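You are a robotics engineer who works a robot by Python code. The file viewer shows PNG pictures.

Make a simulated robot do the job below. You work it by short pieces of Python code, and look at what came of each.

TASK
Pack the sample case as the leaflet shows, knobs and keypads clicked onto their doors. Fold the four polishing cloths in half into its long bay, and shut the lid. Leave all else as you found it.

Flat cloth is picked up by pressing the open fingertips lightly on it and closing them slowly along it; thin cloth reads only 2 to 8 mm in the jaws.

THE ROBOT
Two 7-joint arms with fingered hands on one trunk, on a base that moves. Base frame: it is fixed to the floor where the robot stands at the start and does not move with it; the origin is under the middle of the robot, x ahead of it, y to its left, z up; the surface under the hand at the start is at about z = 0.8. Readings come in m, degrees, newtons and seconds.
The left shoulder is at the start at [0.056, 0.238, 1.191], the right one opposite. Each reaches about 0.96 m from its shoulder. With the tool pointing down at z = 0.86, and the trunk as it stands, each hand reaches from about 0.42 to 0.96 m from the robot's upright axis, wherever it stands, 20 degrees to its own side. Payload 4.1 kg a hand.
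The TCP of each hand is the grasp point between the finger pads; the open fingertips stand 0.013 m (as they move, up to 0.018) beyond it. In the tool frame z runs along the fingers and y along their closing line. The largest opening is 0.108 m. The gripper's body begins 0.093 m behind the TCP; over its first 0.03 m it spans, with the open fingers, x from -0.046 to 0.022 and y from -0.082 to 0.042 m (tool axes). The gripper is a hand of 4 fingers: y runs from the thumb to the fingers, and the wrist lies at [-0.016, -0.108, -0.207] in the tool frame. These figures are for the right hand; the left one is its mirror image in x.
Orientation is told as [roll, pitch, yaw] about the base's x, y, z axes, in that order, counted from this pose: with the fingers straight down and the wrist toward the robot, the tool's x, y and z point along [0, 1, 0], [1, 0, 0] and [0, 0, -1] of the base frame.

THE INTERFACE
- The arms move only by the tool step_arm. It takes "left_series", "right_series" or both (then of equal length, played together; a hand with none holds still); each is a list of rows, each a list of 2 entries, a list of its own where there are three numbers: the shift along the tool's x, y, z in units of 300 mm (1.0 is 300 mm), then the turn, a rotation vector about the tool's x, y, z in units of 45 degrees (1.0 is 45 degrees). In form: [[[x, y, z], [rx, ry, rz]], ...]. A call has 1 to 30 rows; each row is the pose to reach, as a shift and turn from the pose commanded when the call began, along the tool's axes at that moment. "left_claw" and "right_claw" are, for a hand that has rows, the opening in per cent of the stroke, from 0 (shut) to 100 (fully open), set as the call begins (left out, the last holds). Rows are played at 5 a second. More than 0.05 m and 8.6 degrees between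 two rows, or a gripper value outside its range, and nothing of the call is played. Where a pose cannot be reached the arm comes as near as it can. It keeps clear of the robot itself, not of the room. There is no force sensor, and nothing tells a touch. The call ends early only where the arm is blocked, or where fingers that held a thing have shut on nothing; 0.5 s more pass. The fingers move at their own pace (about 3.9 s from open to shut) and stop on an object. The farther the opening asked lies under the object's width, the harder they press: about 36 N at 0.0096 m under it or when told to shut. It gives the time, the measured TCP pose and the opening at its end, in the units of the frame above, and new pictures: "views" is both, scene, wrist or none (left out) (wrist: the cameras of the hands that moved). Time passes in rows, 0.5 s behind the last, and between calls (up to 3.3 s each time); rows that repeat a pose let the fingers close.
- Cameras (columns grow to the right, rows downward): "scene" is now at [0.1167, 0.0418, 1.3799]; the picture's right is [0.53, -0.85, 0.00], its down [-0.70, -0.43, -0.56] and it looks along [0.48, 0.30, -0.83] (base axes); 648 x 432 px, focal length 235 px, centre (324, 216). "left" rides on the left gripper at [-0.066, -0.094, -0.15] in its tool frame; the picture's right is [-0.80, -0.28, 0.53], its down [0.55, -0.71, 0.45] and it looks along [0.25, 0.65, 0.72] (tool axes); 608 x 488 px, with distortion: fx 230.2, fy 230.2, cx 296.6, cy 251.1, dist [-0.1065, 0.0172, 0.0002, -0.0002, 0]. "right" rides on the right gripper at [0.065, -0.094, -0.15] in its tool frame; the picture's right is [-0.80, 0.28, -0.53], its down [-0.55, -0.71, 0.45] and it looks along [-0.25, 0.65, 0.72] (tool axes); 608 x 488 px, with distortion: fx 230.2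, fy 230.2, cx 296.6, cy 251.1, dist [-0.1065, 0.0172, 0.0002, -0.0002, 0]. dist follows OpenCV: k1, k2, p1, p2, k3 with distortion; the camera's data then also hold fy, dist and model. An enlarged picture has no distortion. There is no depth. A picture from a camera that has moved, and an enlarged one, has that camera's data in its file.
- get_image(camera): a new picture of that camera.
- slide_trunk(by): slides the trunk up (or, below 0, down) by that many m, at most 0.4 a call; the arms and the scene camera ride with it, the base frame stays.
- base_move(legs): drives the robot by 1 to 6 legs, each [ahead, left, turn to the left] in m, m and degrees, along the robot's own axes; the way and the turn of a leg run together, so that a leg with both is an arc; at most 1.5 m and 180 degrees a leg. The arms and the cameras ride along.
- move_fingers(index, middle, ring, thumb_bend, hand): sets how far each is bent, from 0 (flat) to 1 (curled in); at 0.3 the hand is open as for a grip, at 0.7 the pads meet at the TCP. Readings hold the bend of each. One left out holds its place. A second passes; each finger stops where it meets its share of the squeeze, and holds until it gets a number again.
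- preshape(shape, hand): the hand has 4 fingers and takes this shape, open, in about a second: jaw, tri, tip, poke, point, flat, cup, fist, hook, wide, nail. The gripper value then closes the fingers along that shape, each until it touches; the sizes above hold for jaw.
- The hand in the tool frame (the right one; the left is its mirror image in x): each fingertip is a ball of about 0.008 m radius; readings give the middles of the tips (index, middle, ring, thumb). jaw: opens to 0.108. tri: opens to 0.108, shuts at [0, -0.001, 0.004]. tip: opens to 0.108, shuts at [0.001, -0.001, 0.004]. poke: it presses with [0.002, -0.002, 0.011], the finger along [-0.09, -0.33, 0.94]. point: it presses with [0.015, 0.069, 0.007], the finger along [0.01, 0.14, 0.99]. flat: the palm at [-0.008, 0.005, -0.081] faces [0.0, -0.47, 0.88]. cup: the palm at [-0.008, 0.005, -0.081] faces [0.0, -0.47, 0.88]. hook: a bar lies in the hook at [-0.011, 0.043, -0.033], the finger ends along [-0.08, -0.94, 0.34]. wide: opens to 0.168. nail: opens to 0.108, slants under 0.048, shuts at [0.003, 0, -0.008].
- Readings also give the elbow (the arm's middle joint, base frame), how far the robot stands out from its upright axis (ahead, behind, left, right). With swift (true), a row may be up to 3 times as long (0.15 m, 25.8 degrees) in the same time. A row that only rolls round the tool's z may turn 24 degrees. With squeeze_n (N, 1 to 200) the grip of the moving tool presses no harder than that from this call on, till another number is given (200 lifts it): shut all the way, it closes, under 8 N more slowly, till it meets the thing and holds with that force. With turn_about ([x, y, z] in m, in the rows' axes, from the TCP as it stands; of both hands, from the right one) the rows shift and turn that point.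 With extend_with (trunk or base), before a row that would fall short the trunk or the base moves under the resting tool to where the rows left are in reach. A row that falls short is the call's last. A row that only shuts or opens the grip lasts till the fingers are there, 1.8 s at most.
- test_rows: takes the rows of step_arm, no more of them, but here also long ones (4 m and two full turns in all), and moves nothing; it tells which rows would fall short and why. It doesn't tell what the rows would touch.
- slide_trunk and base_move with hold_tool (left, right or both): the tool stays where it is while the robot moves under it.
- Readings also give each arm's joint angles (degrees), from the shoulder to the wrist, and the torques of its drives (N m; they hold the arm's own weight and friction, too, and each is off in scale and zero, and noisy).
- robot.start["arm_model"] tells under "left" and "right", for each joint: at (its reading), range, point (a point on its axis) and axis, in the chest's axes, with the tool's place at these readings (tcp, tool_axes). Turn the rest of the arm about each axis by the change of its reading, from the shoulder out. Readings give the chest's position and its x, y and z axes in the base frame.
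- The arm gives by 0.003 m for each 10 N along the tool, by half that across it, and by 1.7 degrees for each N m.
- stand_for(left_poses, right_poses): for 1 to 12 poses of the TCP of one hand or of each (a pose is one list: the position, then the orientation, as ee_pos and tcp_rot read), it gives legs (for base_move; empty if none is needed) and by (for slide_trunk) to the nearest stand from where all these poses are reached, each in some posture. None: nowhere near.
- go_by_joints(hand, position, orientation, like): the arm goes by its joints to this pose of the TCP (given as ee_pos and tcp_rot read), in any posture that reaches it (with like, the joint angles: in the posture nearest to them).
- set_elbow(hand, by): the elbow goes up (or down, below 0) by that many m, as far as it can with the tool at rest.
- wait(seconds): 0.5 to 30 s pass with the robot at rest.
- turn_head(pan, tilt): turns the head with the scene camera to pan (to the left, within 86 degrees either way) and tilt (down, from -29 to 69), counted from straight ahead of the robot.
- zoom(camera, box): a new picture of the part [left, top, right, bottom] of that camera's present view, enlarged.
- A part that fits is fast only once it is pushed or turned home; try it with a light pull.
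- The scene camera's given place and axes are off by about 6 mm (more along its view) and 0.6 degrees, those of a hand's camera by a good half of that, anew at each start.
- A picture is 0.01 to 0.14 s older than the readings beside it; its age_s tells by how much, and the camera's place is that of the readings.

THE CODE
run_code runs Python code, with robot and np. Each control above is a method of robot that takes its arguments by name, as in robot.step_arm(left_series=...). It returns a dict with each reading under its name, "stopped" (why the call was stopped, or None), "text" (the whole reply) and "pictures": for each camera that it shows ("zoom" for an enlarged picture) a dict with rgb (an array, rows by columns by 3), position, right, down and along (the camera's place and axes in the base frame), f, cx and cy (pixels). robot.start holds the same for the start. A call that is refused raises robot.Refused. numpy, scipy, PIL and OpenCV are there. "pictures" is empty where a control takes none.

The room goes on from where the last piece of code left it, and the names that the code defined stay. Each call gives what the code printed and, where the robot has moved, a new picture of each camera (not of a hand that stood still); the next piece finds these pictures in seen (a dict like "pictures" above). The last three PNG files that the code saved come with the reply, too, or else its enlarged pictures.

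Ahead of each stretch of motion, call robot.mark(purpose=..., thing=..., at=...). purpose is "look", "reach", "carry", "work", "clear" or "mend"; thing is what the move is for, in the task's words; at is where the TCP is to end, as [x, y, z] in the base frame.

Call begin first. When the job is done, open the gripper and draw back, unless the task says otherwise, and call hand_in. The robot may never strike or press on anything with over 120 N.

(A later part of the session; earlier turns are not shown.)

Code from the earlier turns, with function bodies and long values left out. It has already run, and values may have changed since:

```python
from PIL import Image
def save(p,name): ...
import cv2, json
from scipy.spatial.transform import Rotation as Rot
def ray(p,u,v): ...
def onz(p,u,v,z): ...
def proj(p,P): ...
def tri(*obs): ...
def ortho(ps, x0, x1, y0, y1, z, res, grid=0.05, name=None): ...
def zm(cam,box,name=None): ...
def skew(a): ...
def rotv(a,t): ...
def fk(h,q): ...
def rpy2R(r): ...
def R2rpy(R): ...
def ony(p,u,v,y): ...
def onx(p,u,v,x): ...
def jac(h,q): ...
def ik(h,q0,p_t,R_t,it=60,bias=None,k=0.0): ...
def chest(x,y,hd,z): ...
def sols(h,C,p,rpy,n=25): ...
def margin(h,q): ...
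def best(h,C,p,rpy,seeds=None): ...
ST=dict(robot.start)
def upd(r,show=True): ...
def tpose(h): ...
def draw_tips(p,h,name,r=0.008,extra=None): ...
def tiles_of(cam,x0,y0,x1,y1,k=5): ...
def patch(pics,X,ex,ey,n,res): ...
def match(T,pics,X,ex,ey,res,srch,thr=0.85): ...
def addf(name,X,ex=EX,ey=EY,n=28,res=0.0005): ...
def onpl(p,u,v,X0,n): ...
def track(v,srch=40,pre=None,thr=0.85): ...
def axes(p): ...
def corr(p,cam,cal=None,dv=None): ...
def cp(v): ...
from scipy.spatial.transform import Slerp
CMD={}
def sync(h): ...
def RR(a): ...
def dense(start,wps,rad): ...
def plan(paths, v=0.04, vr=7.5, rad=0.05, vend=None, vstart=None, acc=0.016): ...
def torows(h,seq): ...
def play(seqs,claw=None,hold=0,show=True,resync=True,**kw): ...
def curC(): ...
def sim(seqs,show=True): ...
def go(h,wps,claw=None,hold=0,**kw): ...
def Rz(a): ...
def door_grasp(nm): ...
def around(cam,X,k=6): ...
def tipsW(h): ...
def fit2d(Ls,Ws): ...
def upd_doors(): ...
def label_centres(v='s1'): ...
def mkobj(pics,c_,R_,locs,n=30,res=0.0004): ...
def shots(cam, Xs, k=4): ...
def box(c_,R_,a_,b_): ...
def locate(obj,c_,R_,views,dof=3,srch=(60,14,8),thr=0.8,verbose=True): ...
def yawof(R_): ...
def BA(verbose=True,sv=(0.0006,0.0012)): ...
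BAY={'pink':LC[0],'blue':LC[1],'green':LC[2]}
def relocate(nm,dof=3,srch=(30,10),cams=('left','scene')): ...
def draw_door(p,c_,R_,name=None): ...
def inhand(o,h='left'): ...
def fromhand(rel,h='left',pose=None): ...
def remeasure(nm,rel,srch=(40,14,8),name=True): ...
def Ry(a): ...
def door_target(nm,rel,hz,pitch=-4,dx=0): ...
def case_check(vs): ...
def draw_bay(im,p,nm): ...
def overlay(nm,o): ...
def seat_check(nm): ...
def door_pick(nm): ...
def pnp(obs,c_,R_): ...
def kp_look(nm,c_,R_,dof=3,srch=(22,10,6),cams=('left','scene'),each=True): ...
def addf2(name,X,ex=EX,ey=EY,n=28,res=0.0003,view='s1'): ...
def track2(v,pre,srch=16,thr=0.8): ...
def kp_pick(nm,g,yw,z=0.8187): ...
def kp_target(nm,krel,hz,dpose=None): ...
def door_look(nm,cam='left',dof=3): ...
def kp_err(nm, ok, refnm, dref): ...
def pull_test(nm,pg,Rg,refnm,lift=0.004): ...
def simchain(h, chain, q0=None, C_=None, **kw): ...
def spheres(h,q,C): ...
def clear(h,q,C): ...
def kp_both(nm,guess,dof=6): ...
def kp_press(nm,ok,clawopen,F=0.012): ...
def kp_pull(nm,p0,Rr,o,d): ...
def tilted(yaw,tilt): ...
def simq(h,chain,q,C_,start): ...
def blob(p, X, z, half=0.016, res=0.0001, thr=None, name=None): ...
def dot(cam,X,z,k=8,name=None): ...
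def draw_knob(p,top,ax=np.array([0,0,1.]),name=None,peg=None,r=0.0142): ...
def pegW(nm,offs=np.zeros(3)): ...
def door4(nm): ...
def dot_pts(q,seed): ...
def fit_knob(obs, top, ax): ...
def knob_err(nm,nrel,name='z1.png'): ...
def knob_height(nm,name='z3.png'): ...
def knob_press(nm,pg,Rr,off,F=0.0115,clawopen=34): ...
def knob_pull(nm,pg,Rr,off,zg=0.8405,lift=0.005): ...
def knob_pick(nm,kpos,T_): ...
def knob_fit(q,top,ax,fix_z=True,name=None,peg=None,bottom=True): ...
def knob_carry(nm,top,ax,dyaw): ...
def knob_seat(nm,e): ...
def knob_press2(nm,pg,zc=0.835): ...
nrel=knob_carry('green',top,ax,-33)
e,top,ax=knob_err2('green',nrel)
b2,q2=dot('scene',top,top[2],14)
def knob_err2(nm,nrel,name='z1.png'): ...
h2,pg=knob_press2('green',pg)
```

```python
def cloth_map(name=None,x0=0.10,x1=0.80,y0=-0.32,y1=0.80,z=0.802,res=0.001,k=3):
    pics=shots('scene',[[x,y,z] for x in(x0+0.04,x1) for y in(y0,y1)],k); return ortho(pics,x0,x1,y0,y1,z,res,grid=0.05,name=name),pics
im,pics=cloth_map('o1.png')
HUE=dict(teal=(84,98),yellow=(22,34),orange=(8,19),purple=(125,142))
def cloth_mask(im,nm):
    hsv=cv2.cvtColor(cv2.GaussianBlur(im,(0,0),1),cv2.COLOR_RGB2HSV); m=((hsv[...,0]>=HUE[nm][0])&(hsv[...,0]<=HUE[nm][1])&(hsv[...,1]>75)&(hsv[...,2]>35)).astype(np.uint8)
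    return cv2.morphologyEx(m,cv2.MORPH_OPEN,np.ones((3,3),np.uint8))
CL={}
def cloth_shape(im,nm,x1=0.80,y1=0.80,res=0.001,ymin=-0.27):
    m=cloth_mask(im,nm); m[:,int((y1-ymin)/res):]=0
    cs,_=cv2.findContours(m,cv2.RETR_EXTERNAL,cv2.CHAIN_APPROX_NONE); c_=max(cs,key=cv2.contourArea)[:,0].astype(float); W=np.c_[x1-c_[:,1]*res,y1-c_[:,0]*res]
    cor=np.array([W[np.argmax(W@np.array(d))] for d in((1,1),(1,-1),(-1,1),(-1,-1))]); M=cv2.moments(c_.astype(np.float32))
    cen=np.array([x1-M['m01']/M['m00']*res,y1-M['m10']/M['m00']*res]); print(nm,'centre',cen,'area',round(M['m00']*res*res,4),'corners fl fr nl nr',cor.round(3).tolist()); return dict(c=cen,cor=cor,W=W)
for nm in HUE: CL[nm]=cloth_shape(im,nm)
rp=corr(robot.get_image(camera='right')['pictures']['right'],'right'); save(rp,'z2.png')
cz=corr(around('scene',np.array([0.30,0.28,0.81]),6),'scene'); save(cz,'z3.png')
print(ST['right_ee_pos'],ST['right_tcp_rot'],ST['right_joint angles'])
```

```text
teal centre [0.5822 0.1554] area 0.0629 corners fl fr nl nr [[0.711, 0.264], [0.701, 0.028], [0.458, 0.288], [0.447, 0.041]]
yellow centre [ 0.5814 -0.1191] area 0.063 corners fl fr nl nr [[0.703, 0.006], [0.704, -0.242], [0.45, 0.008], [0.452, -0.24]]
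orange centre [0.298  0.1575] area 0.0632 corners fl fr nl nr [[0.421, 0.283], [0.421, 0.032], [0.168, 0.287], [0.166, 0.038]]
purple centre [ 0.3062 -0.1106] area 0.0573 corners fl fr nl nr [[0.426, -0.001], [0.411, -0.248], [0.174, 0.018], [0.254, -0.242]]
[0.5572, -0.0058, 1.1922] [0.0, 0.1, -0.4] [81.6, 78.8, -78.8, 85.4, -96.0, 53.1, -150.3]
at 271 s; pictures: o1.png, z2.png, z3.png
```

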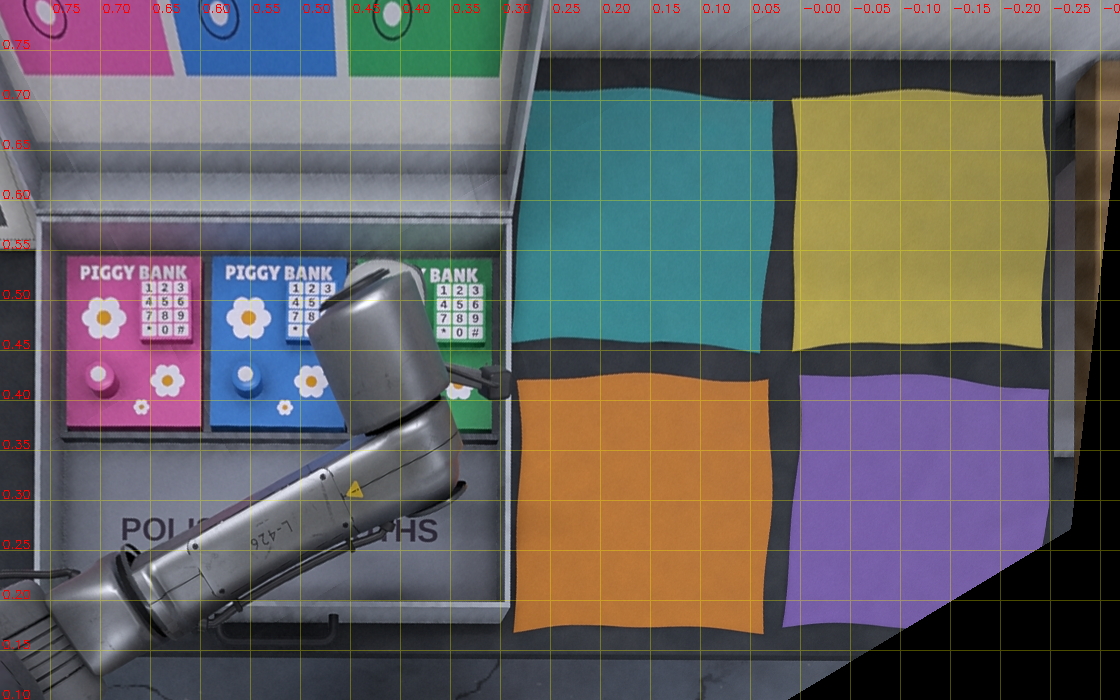

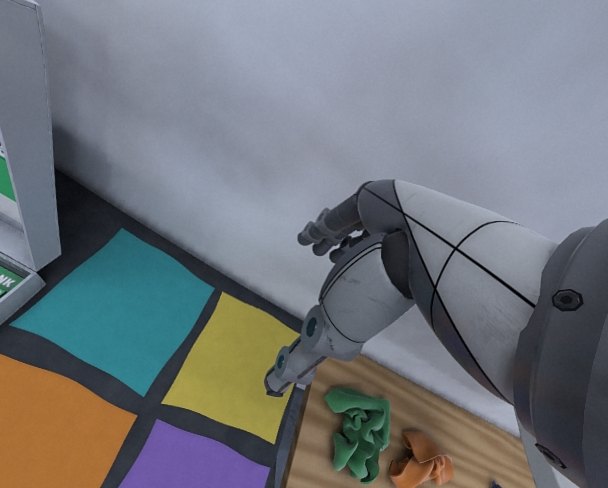

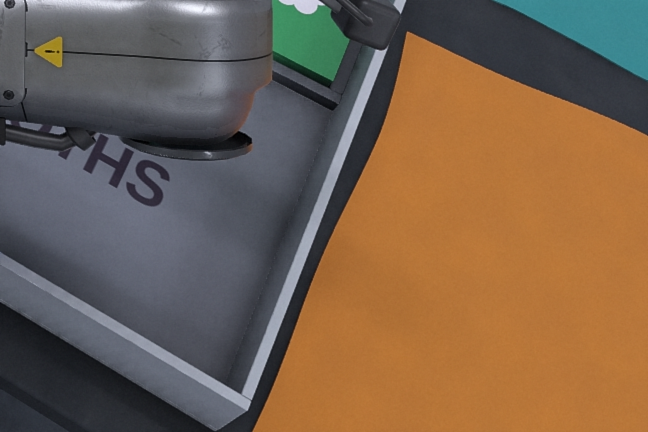

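```python
def sph2(h,q,C):
    p,R,P,A=fk(h,q); s=-1 if h=='left' else 1; S=[]
    for t in (0.4,0.7,1): S.append((P[1]+(P[3]-P[1])*t,0.062))
    E=P[4]+A[4]*((P[5]-P[4])@A[4])
    for t in (0,0.33,0.66,1): S.append((P[4]+(E-P[4])*t,0.047))
    S+=[(P[5],0.05),(P[6],0.042),(p+R@np.array([-0.016*s,-0.075,-0.16]),0.036),(p+R@np.array([-0.013*s,-0.03,-0.11]),0.038),(p+R@np.array([-0.013*s,0.01,-0.06]),0.038),(p+R@np.array([0.065*s,-0.094,-0.15]),0.022)]
    return np.array([C[0]+C[1]@a for a,r in S]),np.array([r for a,r in S])
def gap2(ql,qr,C):
    A_,ra=sph2('left',ql,C); B_,rb=sph2('right',qr,C); D=np.linalg.norm(A_[:,None]-B_[None],axis=2)-ra[:,None]-rb[None]; i=np.unravel_index(D.argmin(),D.shape); return D.min(),i
def lidgap(h,q,C):
    X,r=sph2(h,q,C); lx=0.545+0.21*(X[:,2]-0.856)
    return (np.sqrt(np.maximum(lx-X[:,0],0)**2+np.maximum(np.maximum(0.299-X[:,1],X[:,1]-0.745),0)**2+np.maximum(X[:,2]-1.24,0)**2)-r).min()
def pair(x,y,z,d=0.095,toe=8,pitch=0): return {'left':(np.array([x,y+d,z]),rpy2R([0,pitch,-toe])),'right':(np.array([x,y-d,z]),rpy2R([0,pitch,toe]))}
def walk(q,keys,n=10,pose0=None):
    # keys: list of (label,chest xyz,{hand:(p,R)}); joints follow by least change
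    q=dict(q); prev=pose0
    for lab,cx,ps in keys:
        mg={h:[] for h in q}; gs=[]; lg=[]; bd=[]
        for t in np.linspace(0,1,n+1)[1:]:
            C_=(prev[0]+t*(np.array(cx)-prev[0]),np.eye(3))
            for h in q:
                p=prev[1][h][0]+t*(ps[h][0]-prev[1][h][0]); R=Slerp([0,1],Rot.from_matrix([prev[1][h][1],ps[h][1]]))(t).as_matrix()
                q[h],e=ik(h,q[h],p-C_[0],R,it=20); mg[h].append(margin(h,q[h]) if e<0.002 else -1); lg.append(lidgap(h,q[h],C_)); bd.append(clear(h,q[h],C_)[3])
            gs.append(gap2(q['left'],q['right'],C_))
        g_=min(gs,key=lambda a:a[0]); print(f'{lab:9s} L',q['left'].round(0),round(min(mg['left'])),'R',q['right'].round(0),round(min(mg['right'])),'gap',round(g_[0],3),tuple(int(k) for k in g_[1]),'lid',round(min(lg),3),'body',round(min(bd),2)); prev=(np.array(cx),ps)
    return q
q0={h:np.array(ST[h+'_joint angles']) for h in('left','right')}; now=(np.array(ST['chest position']),{h:tpose(h) for h in q0})
def keyseq(cz):
    K=[('up',now[0],{'left':(np.array([0.38,0.39,0.92]),RR(0)),'right':now[1]['right']}),('stand',[-0.25,0.16,cz],{'left':(np.array([0.30,0.255,0.92]),RR(-8)),'right':(np.array([0.40,-0.05,1.05]),RR(4))})]
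    for nm,sx,yb in(('orange',-0.25,0.595),('teal',-0.2,0.595)):
        c_=CL[nm]['c']; S_=[sx,c_[1],cz]; B_=[-0.28,yb,cz]
        K+=[(nm,S_,pair(c_[0],c_[1],0.90)),('pinch',S_,pair(c_[0],c_[1],0.813)),('lift',S_,pair(min(c_[0],0.3),c_[1],0.98)),('bay',B_,pair(0.2,yb,0.98)),('lay',B_,pair(0.32,yb,0.825)),('rise',B_,pair(0.33,yb,0.90))]
    return K
print('right arm as it is'); walk(q0,keyseq(1.345),pose0=now);
```

```text
right arm as it is
up        L [ 23.  15. -56. 113.  -6. -94.  63.] 21 R [  81.   79.  -79.   85.  -96.   53. -150.] 22 gap 0.376 (12, 12) lid 0.11 body 0.1
stand     L [ 22.  27. -49. 116.   6. -84.  53.] 21 R [  77.   63.  -83.  100. -123.   54. -116.] 25 gap 0.213 (12, 12) lid 0.151 body 0.1
orange    L [ 21.  26. -50. 114.   4. -81.  54.] 28 R [  64.   45.  -86.  108. -150.   65.  -94.] 14 gap 0.043 (12, 12) lid 0.222 body 0.14
pinch     L [ 17.  25. -53. 101.  -1. -68.  55.] 31 R [  58.   39.  -89.   98. -158.   59.  -92.] 6 gap 0.043 (12, 12) lid 0.204 body 0.13
lift      L [ 26.  27. -46. 123.  10. -93.  53.] 21 R [  71.   49.  -83.  114. -141.   69.  -96.] 8 gap 0.043 (12, 12) lid 0.207 body 0.13
bay       L [ 20.  27. -51. 133.   4. -99.  55.] 11 R [  69.   49.  -84.  126. -146.   78.  -88.] 18 gap 0.044 (12, 12) lid 0.246 body 0.1
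lay       L [ 23.  24. -52.  95.   4. -66.  54.] 15 R [  61.   38.  -88.   89. -152.   53.  -98.] 12 gap 0.043 (12, 12) lid 0.181 body 0.11
rise      L [ 27.  25. -49. 104.   9. -76.  52.] 39 R [  68.   42.  -87.   96. -144.   57. -100.] 13 gap 0.043 (12, 12) lid 0.182 body 0.17
teal      L [ 47.  18. -47.  66.  22. -59.  42.] 40 R [  71.   29.  -85.   50. -117.   37. -136.] 22 gap 0.043 (12, 12) lid -0.038 body 0.2
pinch     L [ 46.  12. -50.  48.  21. -44.  42.] 35 R [  64.   19.  -84.   32. -114.   29. -148.] 24 gap 0.043 (12, 12) lid -0.006 body 0.26
lift      L [ 22.  28. -49. 130.   6. -97.  55.] 14 R [  75.   49.  -89.  123. -144.   73.  -86.] 20 gap 0.043 (12, 12) lid -0.001 body 0.12
bay       L [ 20.  28. -51. 133.   4. -99.  56.] 11 R [  74.   49.  -89.  126. -145.   76.  -84.] 18 gap 0.043 (12, 12) lid 0.244 body 0.1
lay       L [ 24.  24. -52.  95.   4. -66.  54.] 15 R [  65.   37.  -94.   89. -151.   51.  -93.] 13 gap 0.043 (12, 12) lid 0.181 body 0.11
rise      L [ 28.  26. -49. 104.   9. -76.  52.] 39 R [  72.   42.  -92.   96. -143.   54.  -96.] 14 gap 0.043 (12, 12) lid 0.182 body 0.17
at 271 s; pictures: none, as the robot has not moved
```

```python
def pair(x,y,z,dl=0.093,dr=0.097,tl=4,tr=10,pitch=0): return {'left':(np.array([x,y+dl,z]),rpy2R([0,pitch,-tl])),'right':(np.array([x,y-dr,z]),rpy2R([0,pitch,tr]))}
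def keyseq(cz,dy=0,**k):
    K=[('up',now[0],{'left':(np.array([0.38,0.39,0.92]),RR(0)),'right':now[1]['right']}),('stand',[-0.27,0.16+dy,cz],{'left':(np.array([0.30,0.255,0.92]),RR(-4)),'right':(np.array([0.40,-0.05,1.05]),RR(4))})]
    for nm,sx,yb,kk in(('orange',-0.27,0.595,{}),('teal',-0.19,0.595,dict(dl=0.082,dr=0.10))):
        c_=CL[nm]['c']; S_=[sx,c_[1]+dy,cz]; B_=[-0.30,yb+dy,cz]; kk={**k,**kk}
        K+=[('pre',S_,pair(0.3,c_[1],0.91,**kk)),(nm,S_,pair(c_[0],c_[1],0.88,**kk)),('pinch',S_,pair(c_[0],c_[1],0.813,**kk)),('lift',S_,pair(c_[0]-0.03,c_[1],0.95,**kk)),('back',S_,pair(0.3,c_[1],0.975,**kk)),('bay',B_,pair(0.2,yb,0.975,**kk)),('lay',B_,pair(0.32,yb,0.825,**kk)),('rise',B_,pair(0.33,yb,0.90,**kk))]
    return K
for cz,dy,k in((1.28,0,dict(tl=2,tr=10)),(1.345,0,dict(tl=2,tr=14))):
    print(cz,dy,k); walk(q0,keyseq(cz,dy,**k),pose0=now,n=6)
```

```text
1.28 0 {'tl': 2, 'tr': 10}
up        L [ 23.  15. -56. 113.  -6. -94.  63.] 21 R [  81.   79.  -79.   85.  -96.   53. -150.] 22 gap 0.376 (12, 12) lid 0.112 body 0.1
stand     L [ 27.  24. -44. 119.   9. -95.  53.] 20 R [  82.   64.  -82.   97. -114.   56. -123.] 27 gap 0.206 (12, 12) lid 0.156 body 0.11
pre       L [ 27.  23. -45. 118.   7. -95.  55.] 20 R [  73.   49.  -86.  110. -139.   63.  -99.] 25 gap 0.037 (12, 12) lid 0.223 body 0.16
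orange    L [ 25.  23. -46. 115.   4. -90.  55.] 21 R [  70.   47.  -87.  108. -143.   62.  -98.] 21 gap 0.037 (12, 12) lid 0.219 body 0.16
pinch     L [ 21.  23. -49. 107.   0. -80.  57.] 26 R [  65.   43.  -89.  102. -150.   58.  -96.] 14 gap 0.037 (12, 12) lid 0.205 body 0.15
lift      L [  27.   23.  -44.  126.    7. -104.   55.] 11 R [  76.   52.  -84.  118. -137.   69.  -96.] 16 gap 0.037 (12, 12) lid 0.215 body 0.14
back      L [  32.   22.  -41.  123.   11. -105.   54.] 10 R [  78.   52.  -83.  113. -132.   66. -101.] 27 gap 0.037 (12, 12) lid 0.237 body 0.15
bay       L [  27.   22.  -45.  134.    6. -111.   56.] 4 R [  77.   53.  -83.  126. -136.   74.  -92.] 18 gap 0.037 (12, 12) lid 0.251 body 0.12
lay       L [ 27.  22. -47. 100.   5. -78.  55.] 10 R [  68.   42.  -88.   93. -143.   53. -103.] 21 gap 0.037 (12, 12) lid 0.181 body 0.13
rise      L [ 32.  22. -43. 106.  10. -88.  53.] 27 R [  74.   46.  -87.   97. -135.   56. -106.] 22 gap 0.037 (12, 12) lid 0.182 body 0.18
pre       L [  21.   23.  -51.  129.   -1. -102.   58.] 13 R [  71.   50.  -86.  124. -145.   73.  -89.] 19 gap 0.029 (12, 12) lid 0.192 body 0.1
teal      L [ 47.  16. -43.  72.  17. -70.  48.] 18 R [  75.   34.  -87.   59. -115.   40. -135.] 21 gap 0.029 (12, 12) lid 0.011 body 0.13
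pinch     L [ 45.  14. -46.  63.  15. -60.  49.] 37 R [  70.   29.  -88.   50. -116.   34. -137.] 35 gap 0.029 (12, 12) lid 0.01 body 0.26
lift      L [ 47.  19. -40.  87.  19. -82.  48.] 33 R [  80.   42.  -87.   73. -116.   47. -128.] 38 gap 0.029 (12, 12) lid 0.011 body 0.26
back      L [  27.   22.  -48.  135.    5. -113.   59.] 2 R [  81.   53.  -88.  128. -136.   73.  -88.] 16 gap 0.029 (12, 12) lid 0.038 body 0.1
bay       L [  28.   22.  -47.  133.    6. -112.   59.] 2 R [  81.   53.  -88.  126. -136.   72.  -89.] 17 gap 0.029 (12, 12) lid 0.251 body 0.11
lay       L [ 28.  22. -49.  99.   5. -78.  57.] 9 R [  71.   42.  -93.   93. -143.   51.  -99.] 21 gap 0.029 (12, 12) lid 0.181 body 0.13
rise      L [ 33.  22. -45. 106.  10. -88.  55.] 27 R [  78.   46.  -92.   97. -134.   53. -103.] 23 gap 0.029 (12, 12) lid 0.182 body 0.18
1.345 0 {'tl': 2, 'tr': 14}
up        L [ 23.  15. -56. 113.  -6. -94.  63.] 21 R [  81.   79.  -79.   85.  -96.   53. -150.] 22 gap 0.376 (12, 12) lid 0.112 body 0.1
stand     L [ 24.  25. -48. 112.   5. -85.  55.] 22 R [  77.   61.  -83.   96. -121.   53. -119.] 27 gap 0.206 (12, 12) lid 0.156 body 0.11
pre       L [ 23.  24. -49. 111.   3. -85.  57.] 30 R [  66.   46.  -87.  104. -146.   57. -102.] 18 gap 0.045 (12, 12) lid 0.223 body 0.15
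orange    L [ 22.  23. -50. 107.   1. -80.  58.] 31 R [  64.   44.  -87.  102. -149.   56. -101.] 15 gap 0.045 (12, 12) lid 0.219 body 0.15
pinch     L [ 19.  22. -52.  97.  -3. -70.  60.] 36 R [  59.   40.  -89.   94. -155.   51. -100.] 9 gap 0.045 (12, 12) lid 0.205 body 0.14
lift      L [ 22.  24. -48. 120.   3. -93.  57.] 22 R [  68.   49.  -85.  114. -144.   63. -100.] 10 gap 0.045 (12, 12) lid 0.215 body 0.13
back      L [ 27.  23. -45. 118.   7. -95.  55.] 20 R [  72.   50.  -84.  109. -139.   61. -104.] 20 gap 0.045 (12, 12) lid 0.237 body 0.14
bay       L [  21.   24.  -49.  128.    1. -100.   58.] 15 R [  69.   51.  -84.  122. -144.   69.  -96.] 20 gap 0.045 (12, 12) lid 0.251 body 0.11
lay       L [ 25.  21. -50.  91.   2. -68.  58.] 20 R [  62.   38.  -89.   85. -148.   45. -106.] 16 gap 0.045 (12, 12) lid 0.18 body 0.12
rise      L [ 29.  22. -47. 100.   7. -78.  55.] 37 R [  69.   43.  -88.   91. -140.   49. -109.] 18 gap 0.045 (12, 12) lid 0.181 body 0.17
pre       L [ 16.  24. -54. 121.  -5. -91.  60.] 23 R [  63.   48.  -87.  119. -153.   67.  -94.] 11 gap 0.037 (12, 12) lid 0.191 body 0.09
teal      L [ 46.  15. -47.  64.  16. -60.  50.] 28 R [  71.   29.  -91.   49. -110.   31. -144.] 14 gap 0.037 (12, 12) lid 0.011 body 0.13
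pinch     L [ 45.  10. -50.  50.  14. -49.  51.] 33 R [  64.   22.  -89.   35. -105.   25. -156.] 16 gap 0.037 (12, 12) lid 0.01 body 0.25
lift      L [ 44.  19. -44.  81.  16. -74.  50.] 35 R [  77.   38.  -93.   67. -115.   37. -131.] 25 gap 0.037 (12, 12) lid 0.011 body 0.25
back      L [  22.   24.  -52.  129.    0. -102.   60.] 13 R [  76.   51.  -92.  124. -145.   67.  -88.] 19 gap 0.037 (12, 12) lid 0.038 body 0.1
bay       L [  22.   24.  -51.  128.    1. -101.   60.] 14 R [  76.   51.  -92.  122. -144.   66.  -90.] 19 gap 0.037 (12, 12) lid 0.251 body 0.1
lay       L [ 26.  20. -52.  90.   2. -69.  60.] 20 R [  67.   37.  -97.   85. -147.   42.  -99.] 16 gap 0.037 (12, 12) lid 0.18 body 0.12
rise      L [ 30.  22. -49.  99.   7. -79.  58.] 36 R [  75.   42.  -97.   91. -139.   45. -102.] 18 gap 0.037 (12, 12) lid 0.181 body 0.17
at 271 s; pictures: none, as the robot has not moved
```

```python
sync('left'); p0,Rr=CMD['left']
robot.mark(purpose='clear',thing='green knob',at=[0.41,0.44,0.905])
s1_=plan({'left':[(p0+[0,0,0.03],Rr,0.02),([0.41,0.44,0.905],-3)]},vstart=0.004,rad=0.02); s1_['left']=[(p0,Rr)]*2+s1_['left']
r=play(s1_,claw=42)
robot.mark(purpose='reach',thing='orange polishing cloth',at=[0.296,0.252,0.812])
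r=upd(robot.preshape(shape='jaw',hand='left'),False)
def base_to(x,y,**k):
    c_=np.array(ST['chest position']); hd=np.radians(np.degrees(np.arctan2(ST['chest axes'][0][1],ST['chest axes'][0][0]))) if False else np.radians(ST['robot x, y, heading'][2])
    d=np.array([x,y])-c_[:2]; leg=[float(d[0]*np.cos(hd)+d[1]*np.sin(hd)),float(-d[0]*np.sin(hd)+d[1]*np.cos(hd)),0.0]
    r=upd(robot.base_move(legs=[leg],**k)); sync('left'); sync('right'); return r
r=base_to(-0.27,0.16)
im,pics=cloth_map('o1.png')
for nm in HUE: c_=cloth_shape(im,nm)
for nm in BAY: door4(nm)
```

```text
t273.8 N7 left [0.4099, 0.4399, 0.9056] [0.2, 0.1, -3.0] w 0.047 dev mm [-0.1 -0.1  0.6] [ 0.2  0.1 -0. ] q [ 23.  22. -52. 113.  -0. -87.  59.] elb [0.104, 0.721, 1.018] out [0.78, 0.29, 0.42, 0.62] cz 1.3454
t 277.2 stopped None base [-0.2712, 0.1647, -0.9] out [0.78, 0.29, 0.42, 0.63] chest [-0.2701, 0.1634, 1.3454]
  left [0.2776, 0.2284, 0.9055] [0.2, 0.1, -3.3] w 0.1056 q [22.6, 22.1, -52.0, 112.5, -0.1, -87.0, 59.1] elb [-0.027, 0.511, 1.018]
  right [0.4226, -0.218, 1.1921] [0.0, 0.1, -0.7] w 0.1079 q [81.6, 78.7, -78.8, 85.4, -96.0, 53.1, -150.4] elb [0.018, -0.386, 1.435]
teal centre [0.5884 0.1509] area 0.0597 corners fl fr nl nr [[0.71, 0.278], [0.698, 0.028], [0.52, 0.286], [0.446, 0.042]]
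yellow centre [ 0.5812 -0.118 ] area 0.0632 corners fl fr nl nr [[0.703, 0.008], [0.706, -0.239], [0.45, 0.009], [0.451, -0.239]]
orange centre [0.2889 0.1182] area 0.0404 corners fl fr nl nr [[0.425, 0.209], [0.422, 0.034], [0.168, 0.288], [0.166, 0.039]]
purple centre [ 0.2963 -0.117 ] area 0.0631 corners fl fr nl nr [[0.426, 0.001], [0.412, -0.246], [0.173, 0.019], [0.159, -0.23]]
located [0.4455 0.6597 0.8221] [-0.01  0.04 -0.13] [(1, 0, 0.0), (1, 1, 0.0), (1, 2, 0.0), (1, 3, 0.0), (1, 4, 0.0), (1, 5, 0.0), (1, 6, 0.0)]
located [0.445  0.5193 0.8225] [ 0.01 -0.03 -0.9 ] [(0, 4, 0.1), (1, 0, 0.1), (1, 1, 0.0), (1, 2, 0.0), (1, 3, 0.1), (1, 4, 0.1), (1, 5, 0.0), (1, 6, 0.0)]
located [0.4419 0.3769 0.8237] [ 0.06  0.18 -0.01] [(1, 0, 0.0), (1, 1, 0.0), (1, 2, 0.0), (1, 4, 0.0), (1, 5, 0.0), (1, 6, 0.0)]
at 277 s; pictures: scene, right, left, o1.png
```

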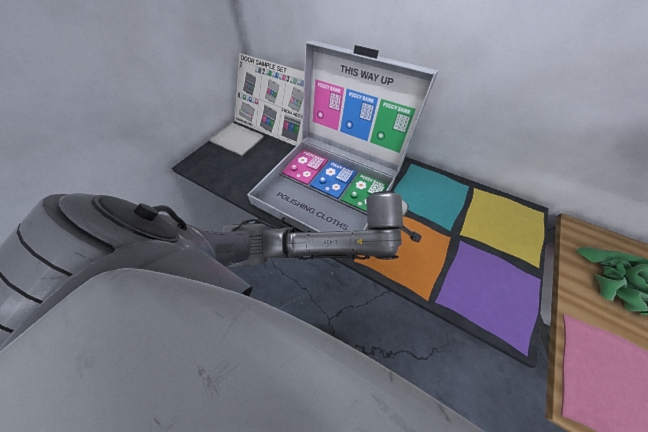

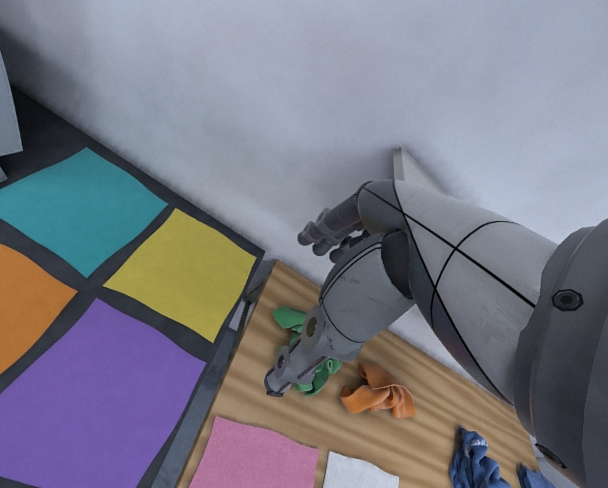

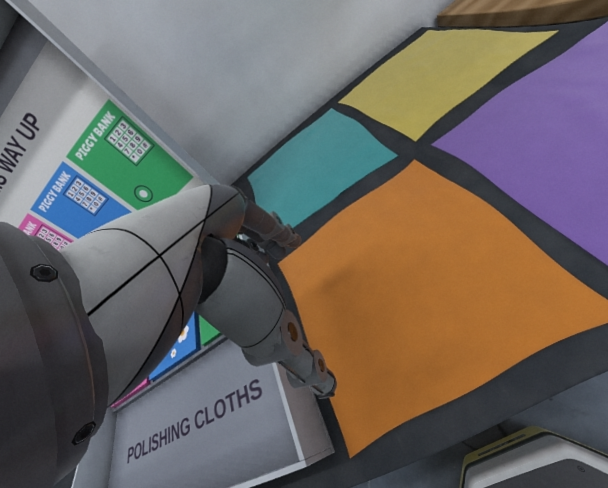

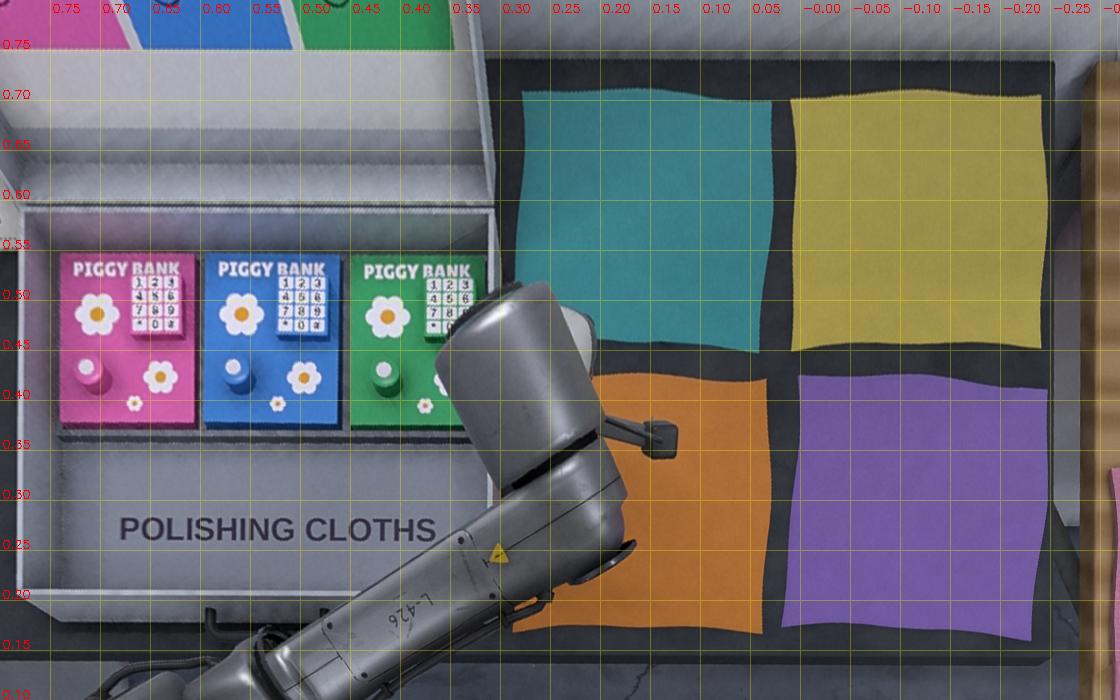

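```python
CL['purple']=cloth_shape(im,'purple'); CL['yellow']=cloth_shape(im,'yellow')
GP={'left':(np.array([0.296,0.251,0.812]),RR(-3)),'right':(np.array([0.296,0.060,0.812]),RR(6))}
def both(*steps):
    # steps: (dict of poses, offset, vmax)
    return {h:[(s[0][h][0]+np.array(s[1]),s[0][h][1])+((s[2],) if len(s)>2 else ()) for s in steps] for h in('left','right')}
def sim2(seqs):
    C_=curC(); q={h:np.array(ST[h+'_joint angles']) for h in seqs}; gs=[];mg={h:[] for h in q}; lg=[]
    for i in range(len(seqs['left'])):
        for h in q:
            p,R=seqs[h][i]; q[h],e=ik(h,q[h],C_[1].T@(p-C_[0]),C_[1].T@R); mg[h].append(margin(h,q[h]) if e<0.002 else -1); lg.append(lidgap(h,q[h],C_))
        gs.append(gap2(q['left'],q['right'],C_)[0])
    print('sim N',i+1,'L',q['left'].round(0),round(min(mg['left'])),'R',q['right'].round(0),round(min(mg['right'])),'gap',round(min(gs),3),'lid',round(min(lg),3))
    n=i+1; idx=np.unique(np.linspace(0,n-1,min(30,n)).round().astype(int))
    t=robot.test_rows(**{h+'_series':torows(h,[s[k] for k in idx]) for h,s in seqs.items()})['text']; print(t[:500]); return 'every row is in reach' in t
sq=plan(both((GP,[0,0,0.07]),(GP,[0,0,0.018],0.02)),rad=0.03)
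if sim2(sq):
    r=play(sq,claw=46); print(ST['left_fingertips'],ST['right_fingertips'])
```

```text
purple centre [ 0.2963 -0.117 ] area 0.0631 corners fl fr nl nr [[0.426, 0.001], [0.412, -0.246], [0.173, 0.019], [0.159, -0.23]]
yellow centre [ 0.5812 -0.118 ] area 0.0632 corners fl fr nl nr [[0.703, 0.008], [0.706, -0.239], [0.45, 0.009], [0.451, -0.239]]
sim N 16 L [ 20.  23. -52. 101.  -2. -73.  60.] 29 R [  59.   39.  -87.   96. -155.   59.  -94.] 9 gap 0.032 lid 0.21
every row is in reach
left fingertips at the last pose, as now bent (base frame): [[0.357, 0.239, 0.826], [0.358, 0.258, 0.825], [0.359, 0.276, 0.83], [0.235, 0.261, 0.828]]
right fingertips at the last pose, as now bent (base frame): [[0.355, 0.076, 0.827], [0.358, 0.058, 0.827], [0.359, 0.04, 0.831], [0.235, 0.048, 0.829]]
t281.6 N16 left [0.296, 0.2509, 0.8297] [0.1, 0.1, -3.2] w 0.0494 dev mm [ 0.  -0.1 -0.3] [ 0.1  0.1 -0.2] q [ 20.  23. -53. 101.  -2. -73.  60.] elb [-0.044, 0.52, 1.013] out [0.64, 0.29, 0.43, 0.48] cz 1.3453
t281.6 N16 right [0.2953, 0.0611, 0.8314] [0.0, 0.1, 6.2] w 0.0493 dev mm [-0.7  1.1  1.4] [-0.   0.1  0.2] q [  59.   40.  -86.   98. -155.   59.  -95.] elb [0.122, -0.247, 1.213] out [0.64, 0.29, 0.43, 0.48] cz 1.3453
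[[-0.0093, 0.0318, 0.0046], [0.0094, 0.0335, 0.0035], [0.0273, 0.0326, 0.0002], [0.0032, -0.0329, 0.0027]] [[0.0082, 0.0321, 0.0033], [-0.0097, 0.0321, 0.0034], [-0.0281, 0.033, 0.0005], [-0.0024, -0.033, 0.0028]]
at 282 s; pictures: scene, right, left
```

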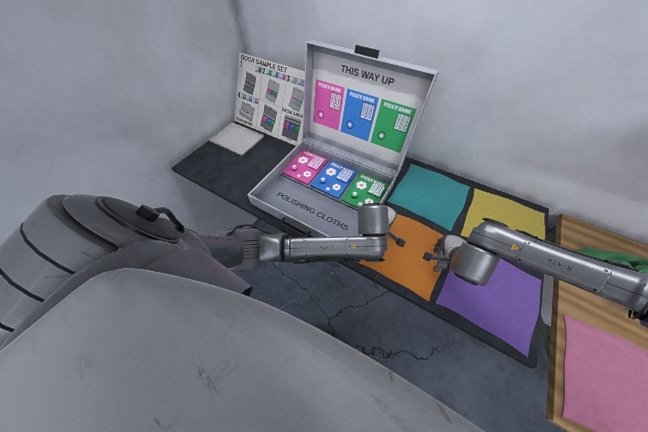

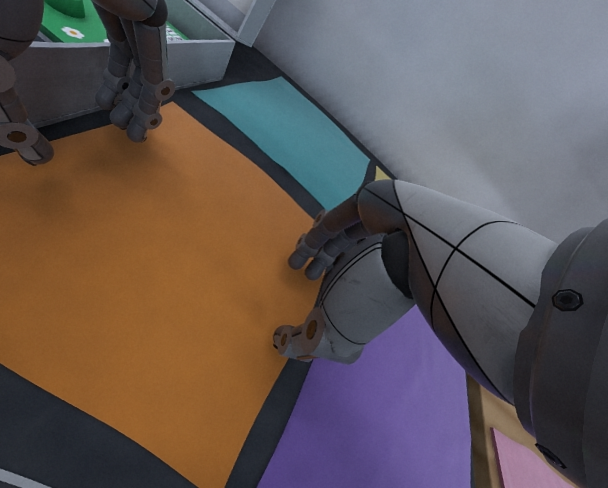

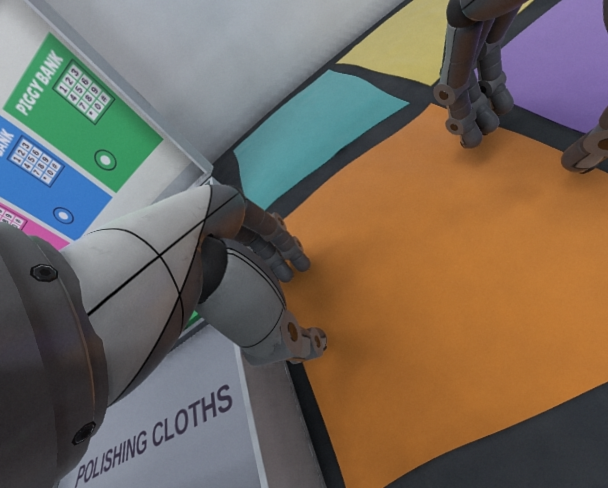

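```python
sync('left');sync('right')
r=play(plan(both((GP,[0,0,0])),v=0.007,vend=0.003)); print(tipsW('left')[:,2],tipsW('right')[:,2])
```

```text
t282.7 N3 left [0.296, 0.2508, 0.8137] [-0.2, -0.2, -2.8] w 0.0497 dev mm [ 0.  -0.2  1.7] [-0.2 -0.2  0.2] q [ 19.  22. -53.  98.  -3. -70.  61.] elb [-0.05, 0.516, 1.009] out [0.64, 0.29, 0.43, 0.48] cz 1.3455
t282.7 N3 right [0.2959, 0.06, 0.8135] [-0.1, -0.2, 5.8] w 0.0498 dev mm [-0.1  0.   1.5] [-0.1 -0.2 -0.2] q [  57.   39.  -87.   95. -157.   58.  -94.] elb [0.119, -0.242, 1.201] out [0.64, 0.29, 0.43, 0.48] cz 1.3455
[0.8092 0.8103 0.8135 0.8109] [0.8094 0.8102 0.8132 0.8106]
at 283 s; pictures: scene, right, left
```

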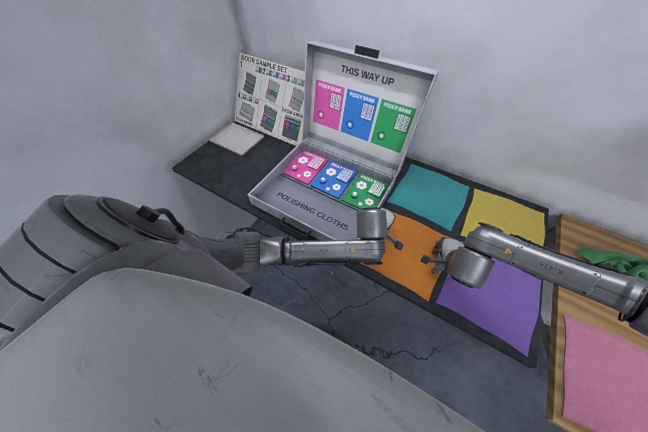

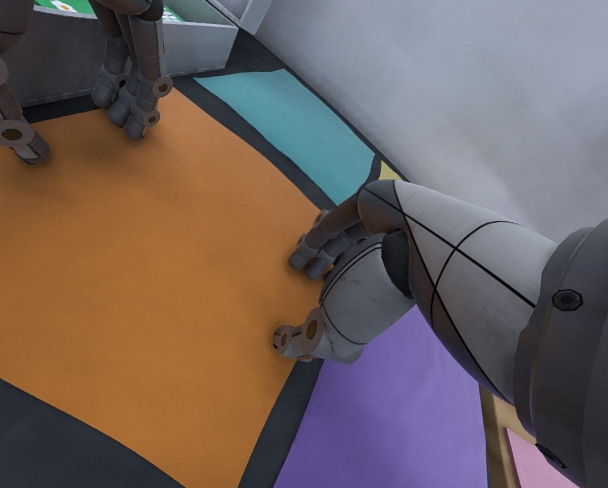

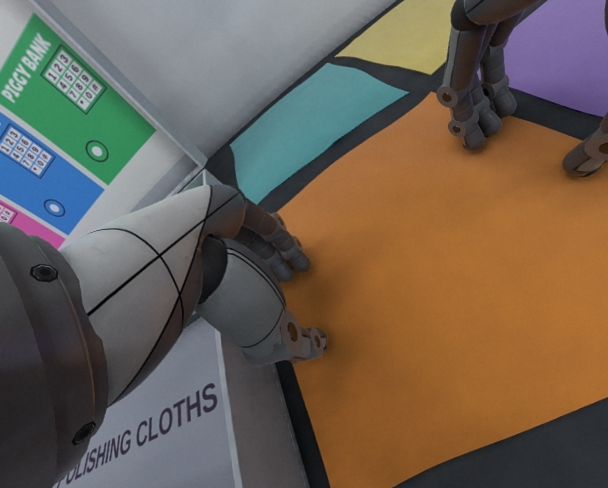

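```python
robot.mark(purpose='work',thing='orange polishing cloth',at=[0.296,0.251,0.812])
r=play({h:[CMD[h]]*10 for h in CMD},claw=0,squeeze_n=25); print(ST['left_fingertips'],ST['right_fingertips'])
def cloth_views(x,y,name='o1.png',z=0.802,hx=0.17,hy=0.17):
    ims=[]
    for cam in('scene','left','right'):
        pics=shots(cam,[[x+a_*hx,y+b_*hy,z] for a_ in(-1,1) for b_ in(-1,1)],3 if cam=='scene' else 2); ortho(pics,x-hx,x+hx,y-hy,y+hy,z,0.0008,grid=0.05,name='_t.png'); ims.append(np.array(Image.open('_t.png')))
    import os; os.remove('_t.png'); Image.fromarray(np.hstack(ims)).save(name)
cloth_views(0.296,0.157)
save(zm('left',[400,30,608,200]),'z1.png'); save(zm('right',[0,30,208,200]),'z2.png')
```

```text
t288.0 N10 left [0.2957, 0.2503, 0.8134] [-0.3, -0.2, -2.8] w 0.0055 dev mm [-0.3 -0.7  1.4] [-0.3 -0.2  0.2] q [ 19.  22. -53.  98.  -3. -70.  61.] elb [-0.05, 0.516, 1.009] out [0.63, 0.29, 0.43, 0.48] cz 1.3454
t288.0 N10 right [0.2959, 0.0598, 0.8135] [-0.1, -0.1, 5.7] w 0.0086 dev mm [-0.1 -0.2  1.5] [-0.1 -0.1 -0.3] q [  57.   39.  -87.   95. -157.   58.  -94.] elb [0.1191, -0.242, 1.202] out [0.63, 0.29, 0.43, 0.48] cz 1.3454
[[-0.0095, 0.0198, 0.0024], [0.0092, 0.0107, 0.0041], [0.0272, 0.013, -0.0001], [-0.0021, 0.0044, 0.0016]] [[0.0096, 0.0171, 0.0036], [-0.0097, 0.0122, 0.004], [-0.0267, 0.0096, -0.0001], [0.0035, 0.0022, -0.0006]]
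at 288 s; pictures: scene, right, left, o1.png, z1.png, z2.png
```

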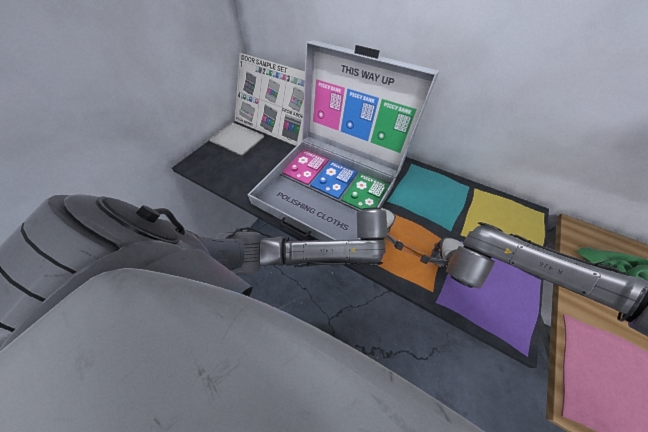

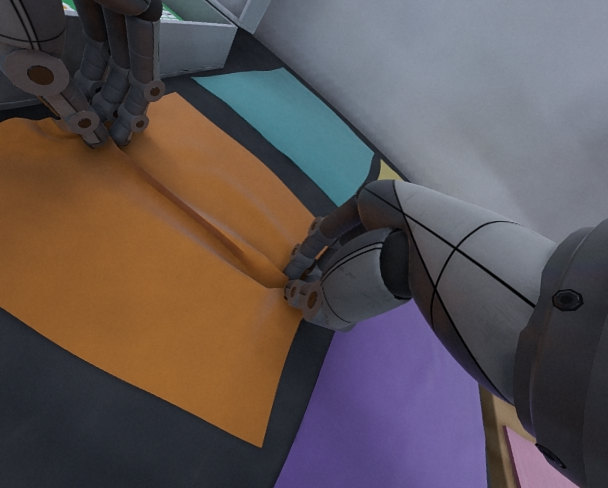

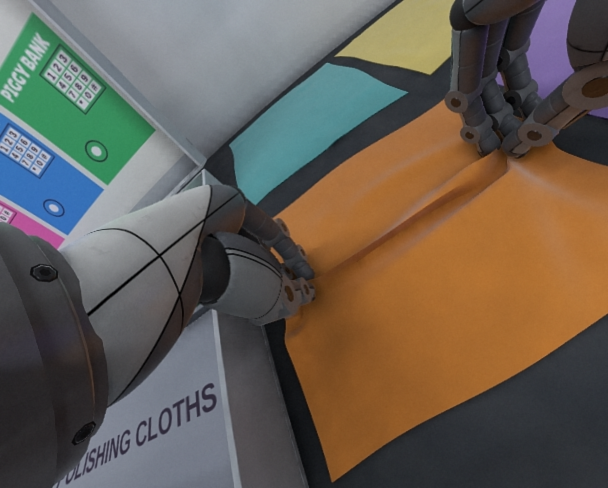

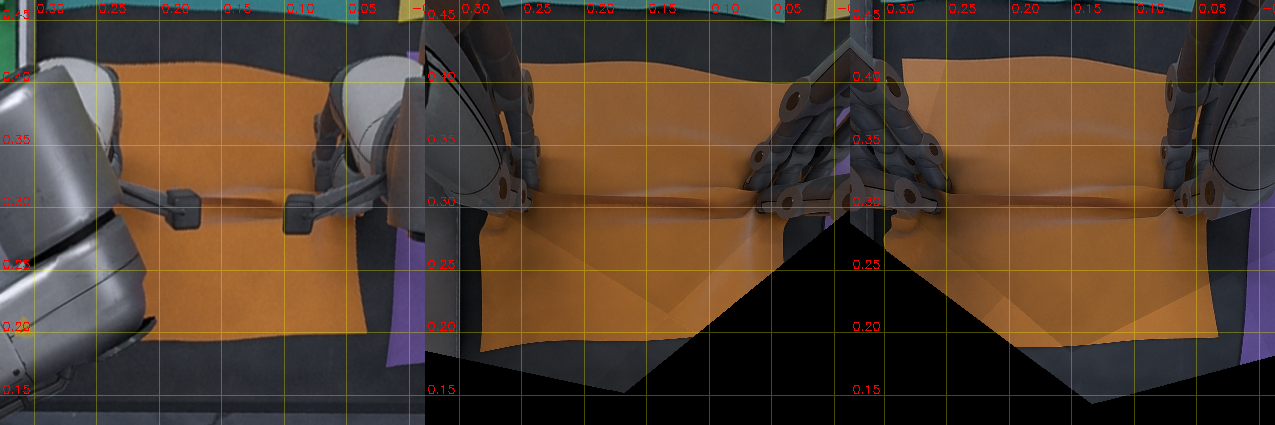

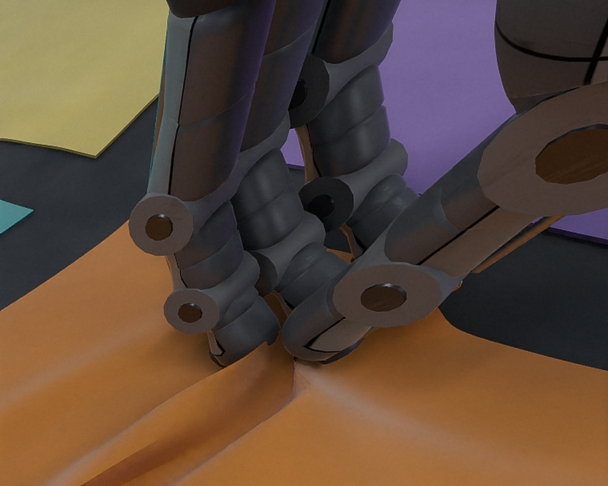

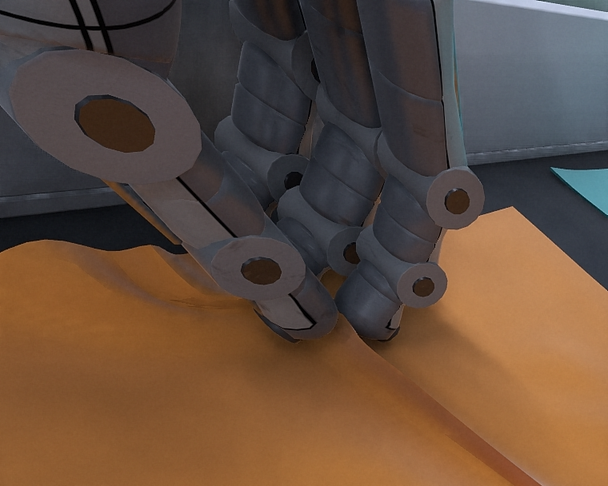

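```python
import inspect
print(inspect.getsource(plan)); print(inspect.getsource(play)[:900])
for cam in('scene','left','right'):
    r=robot.get_image(camera=cam); Image.fromarray(r['pictures'][cam]['rgb']).save(f'c_{cam}.png')
```

```text
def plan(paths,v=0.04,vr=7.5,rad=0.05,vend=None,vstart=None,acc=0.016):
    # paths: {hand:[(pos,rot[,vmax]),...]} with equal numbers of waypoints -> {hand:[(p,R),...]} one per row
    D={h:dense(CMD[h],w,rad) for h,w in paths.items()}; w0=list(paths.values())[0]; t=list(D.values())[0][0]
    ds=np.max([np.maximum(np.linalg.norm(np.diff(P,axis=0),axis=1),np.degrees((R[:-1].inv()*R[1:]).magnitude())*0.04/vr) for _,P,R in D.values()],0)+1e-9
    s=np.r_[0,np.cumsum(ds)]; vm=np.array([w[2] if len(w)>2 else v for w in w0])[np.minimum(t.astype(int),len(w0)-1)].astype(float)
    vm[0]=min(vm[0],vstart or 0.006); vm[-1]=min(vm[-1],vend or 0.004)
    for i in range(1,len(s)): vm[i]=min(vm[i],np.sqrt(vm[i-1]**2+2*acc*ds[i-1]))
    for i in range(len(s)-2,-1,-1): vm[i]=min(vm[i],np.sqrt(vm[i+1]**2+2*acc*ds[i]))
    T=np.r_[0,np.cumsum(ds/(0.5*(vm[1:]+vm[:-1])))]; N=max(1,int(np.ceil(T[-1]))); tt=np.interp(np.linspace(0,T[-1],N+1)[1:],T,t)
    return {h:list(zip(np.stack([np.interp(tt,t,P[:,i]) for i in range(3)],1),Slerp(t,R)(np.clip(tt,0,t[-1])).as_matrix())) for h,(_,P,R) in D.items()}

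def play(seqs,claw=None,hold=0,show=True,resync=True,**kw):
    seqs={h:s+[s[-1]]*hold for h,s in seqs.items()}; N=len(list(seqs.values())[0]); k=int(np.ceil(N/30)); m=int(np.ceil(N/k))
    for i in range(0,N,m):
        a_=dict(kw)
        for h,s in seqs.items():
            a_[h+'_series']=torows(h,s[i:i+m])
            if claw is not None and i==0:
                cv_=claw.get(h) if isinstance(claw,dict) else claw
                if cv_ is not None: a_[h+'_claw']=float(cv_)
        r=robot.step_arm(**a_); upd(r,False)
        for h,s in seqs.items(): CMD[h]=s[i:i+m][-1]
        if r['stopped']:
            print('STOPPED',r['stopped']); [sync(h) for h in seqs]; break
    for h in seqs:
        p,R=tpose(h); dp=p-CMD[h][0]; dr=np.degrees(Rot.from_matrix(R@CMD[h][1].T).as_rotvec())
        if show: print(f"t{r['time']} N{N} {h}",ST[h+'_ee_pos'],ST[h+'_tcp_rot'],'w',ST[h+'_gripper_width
at 288 s; pictures: c_scene.png, c_left.png, c_right.png
```

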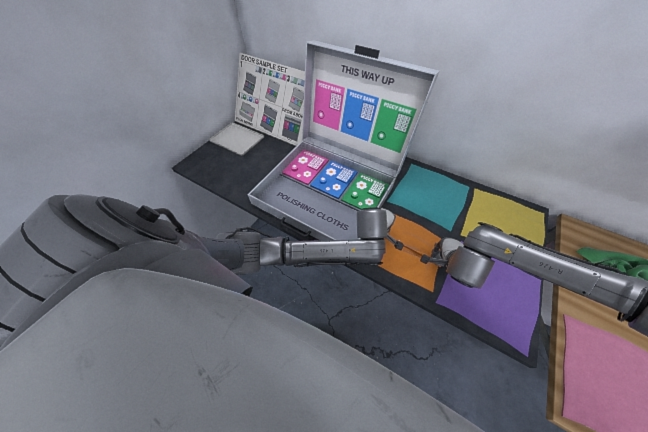

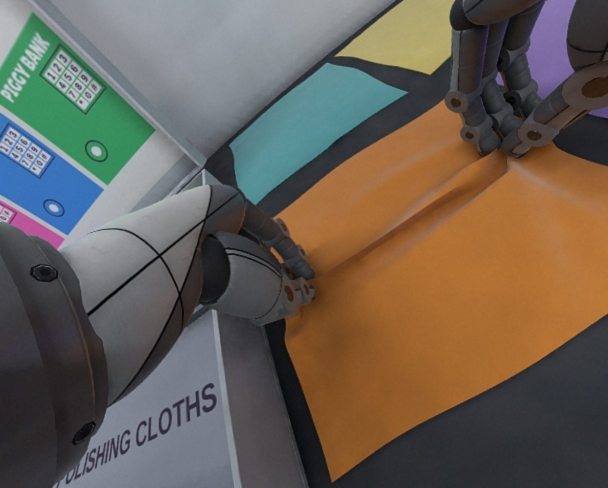

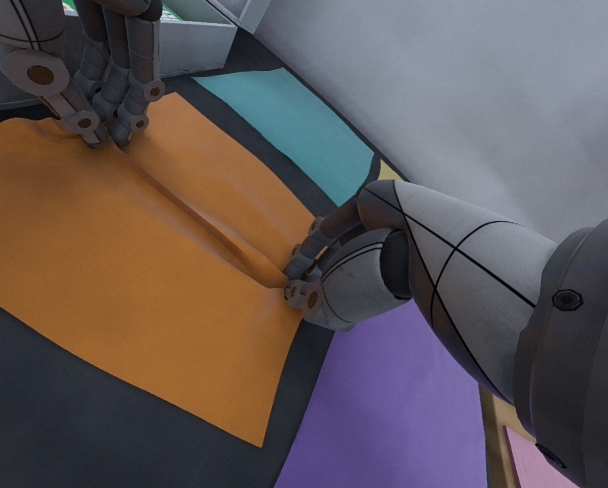

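```python
robot.mark(purpose='carry',thing='orange polishing cloth',at=[0.296,0.251,0.865])
s=plan(both((GP,[0,0,0.053])),v=0.015,acc=0.004,vstart=0.004)
r=play(s)
print(ST['left_fingertips'],ST['right_fingertips'])
```

```text
STOPPED stopped in row 6 (left hand): the held thing left the tool; the commanded pose is now the measured one
t289.8 N6 left [0.2964, 0.2508, 0.8647] [-0.3, -0.1, -2.8] w 0.0 dev mm [0. 0. 0.] [0. 0. 0.] q [ 21.  24. -51. 106.  -0. -78.  59.] elb [-0.036, 0.523, 1.018] out [0.63, 0.29, 0.44, 0.49] cz 1.3453
t289.8 N6 right [0.296, 0.06, 0.8641] [0.0, 0.0, 5.7] w 0.0069 dev mm [0. 0. 0.] [0. 0. 0.] q [  61.   42.  -86.  101. -152.   62.  -95.] elb [0.126, -0.255, 1.233] out [0.63, 0.29, 0.44, 0.49] cz 1.3453
[[-0.0097, 0.0108, 0.0055], [0.0102, 0.0011, 0.0028], [0.0275, 0.0046, 0.0001], [-0.0018, -0.0012, 0.0018]] [[0.0096, 0.0171, 0.0036], [-0.0087, 0.012, 0.005], [-0.0265, 0.009, 0.0], [0.0035, 0.0022, -0.0006]]
at 290 s; pictures: scene, right, left
```

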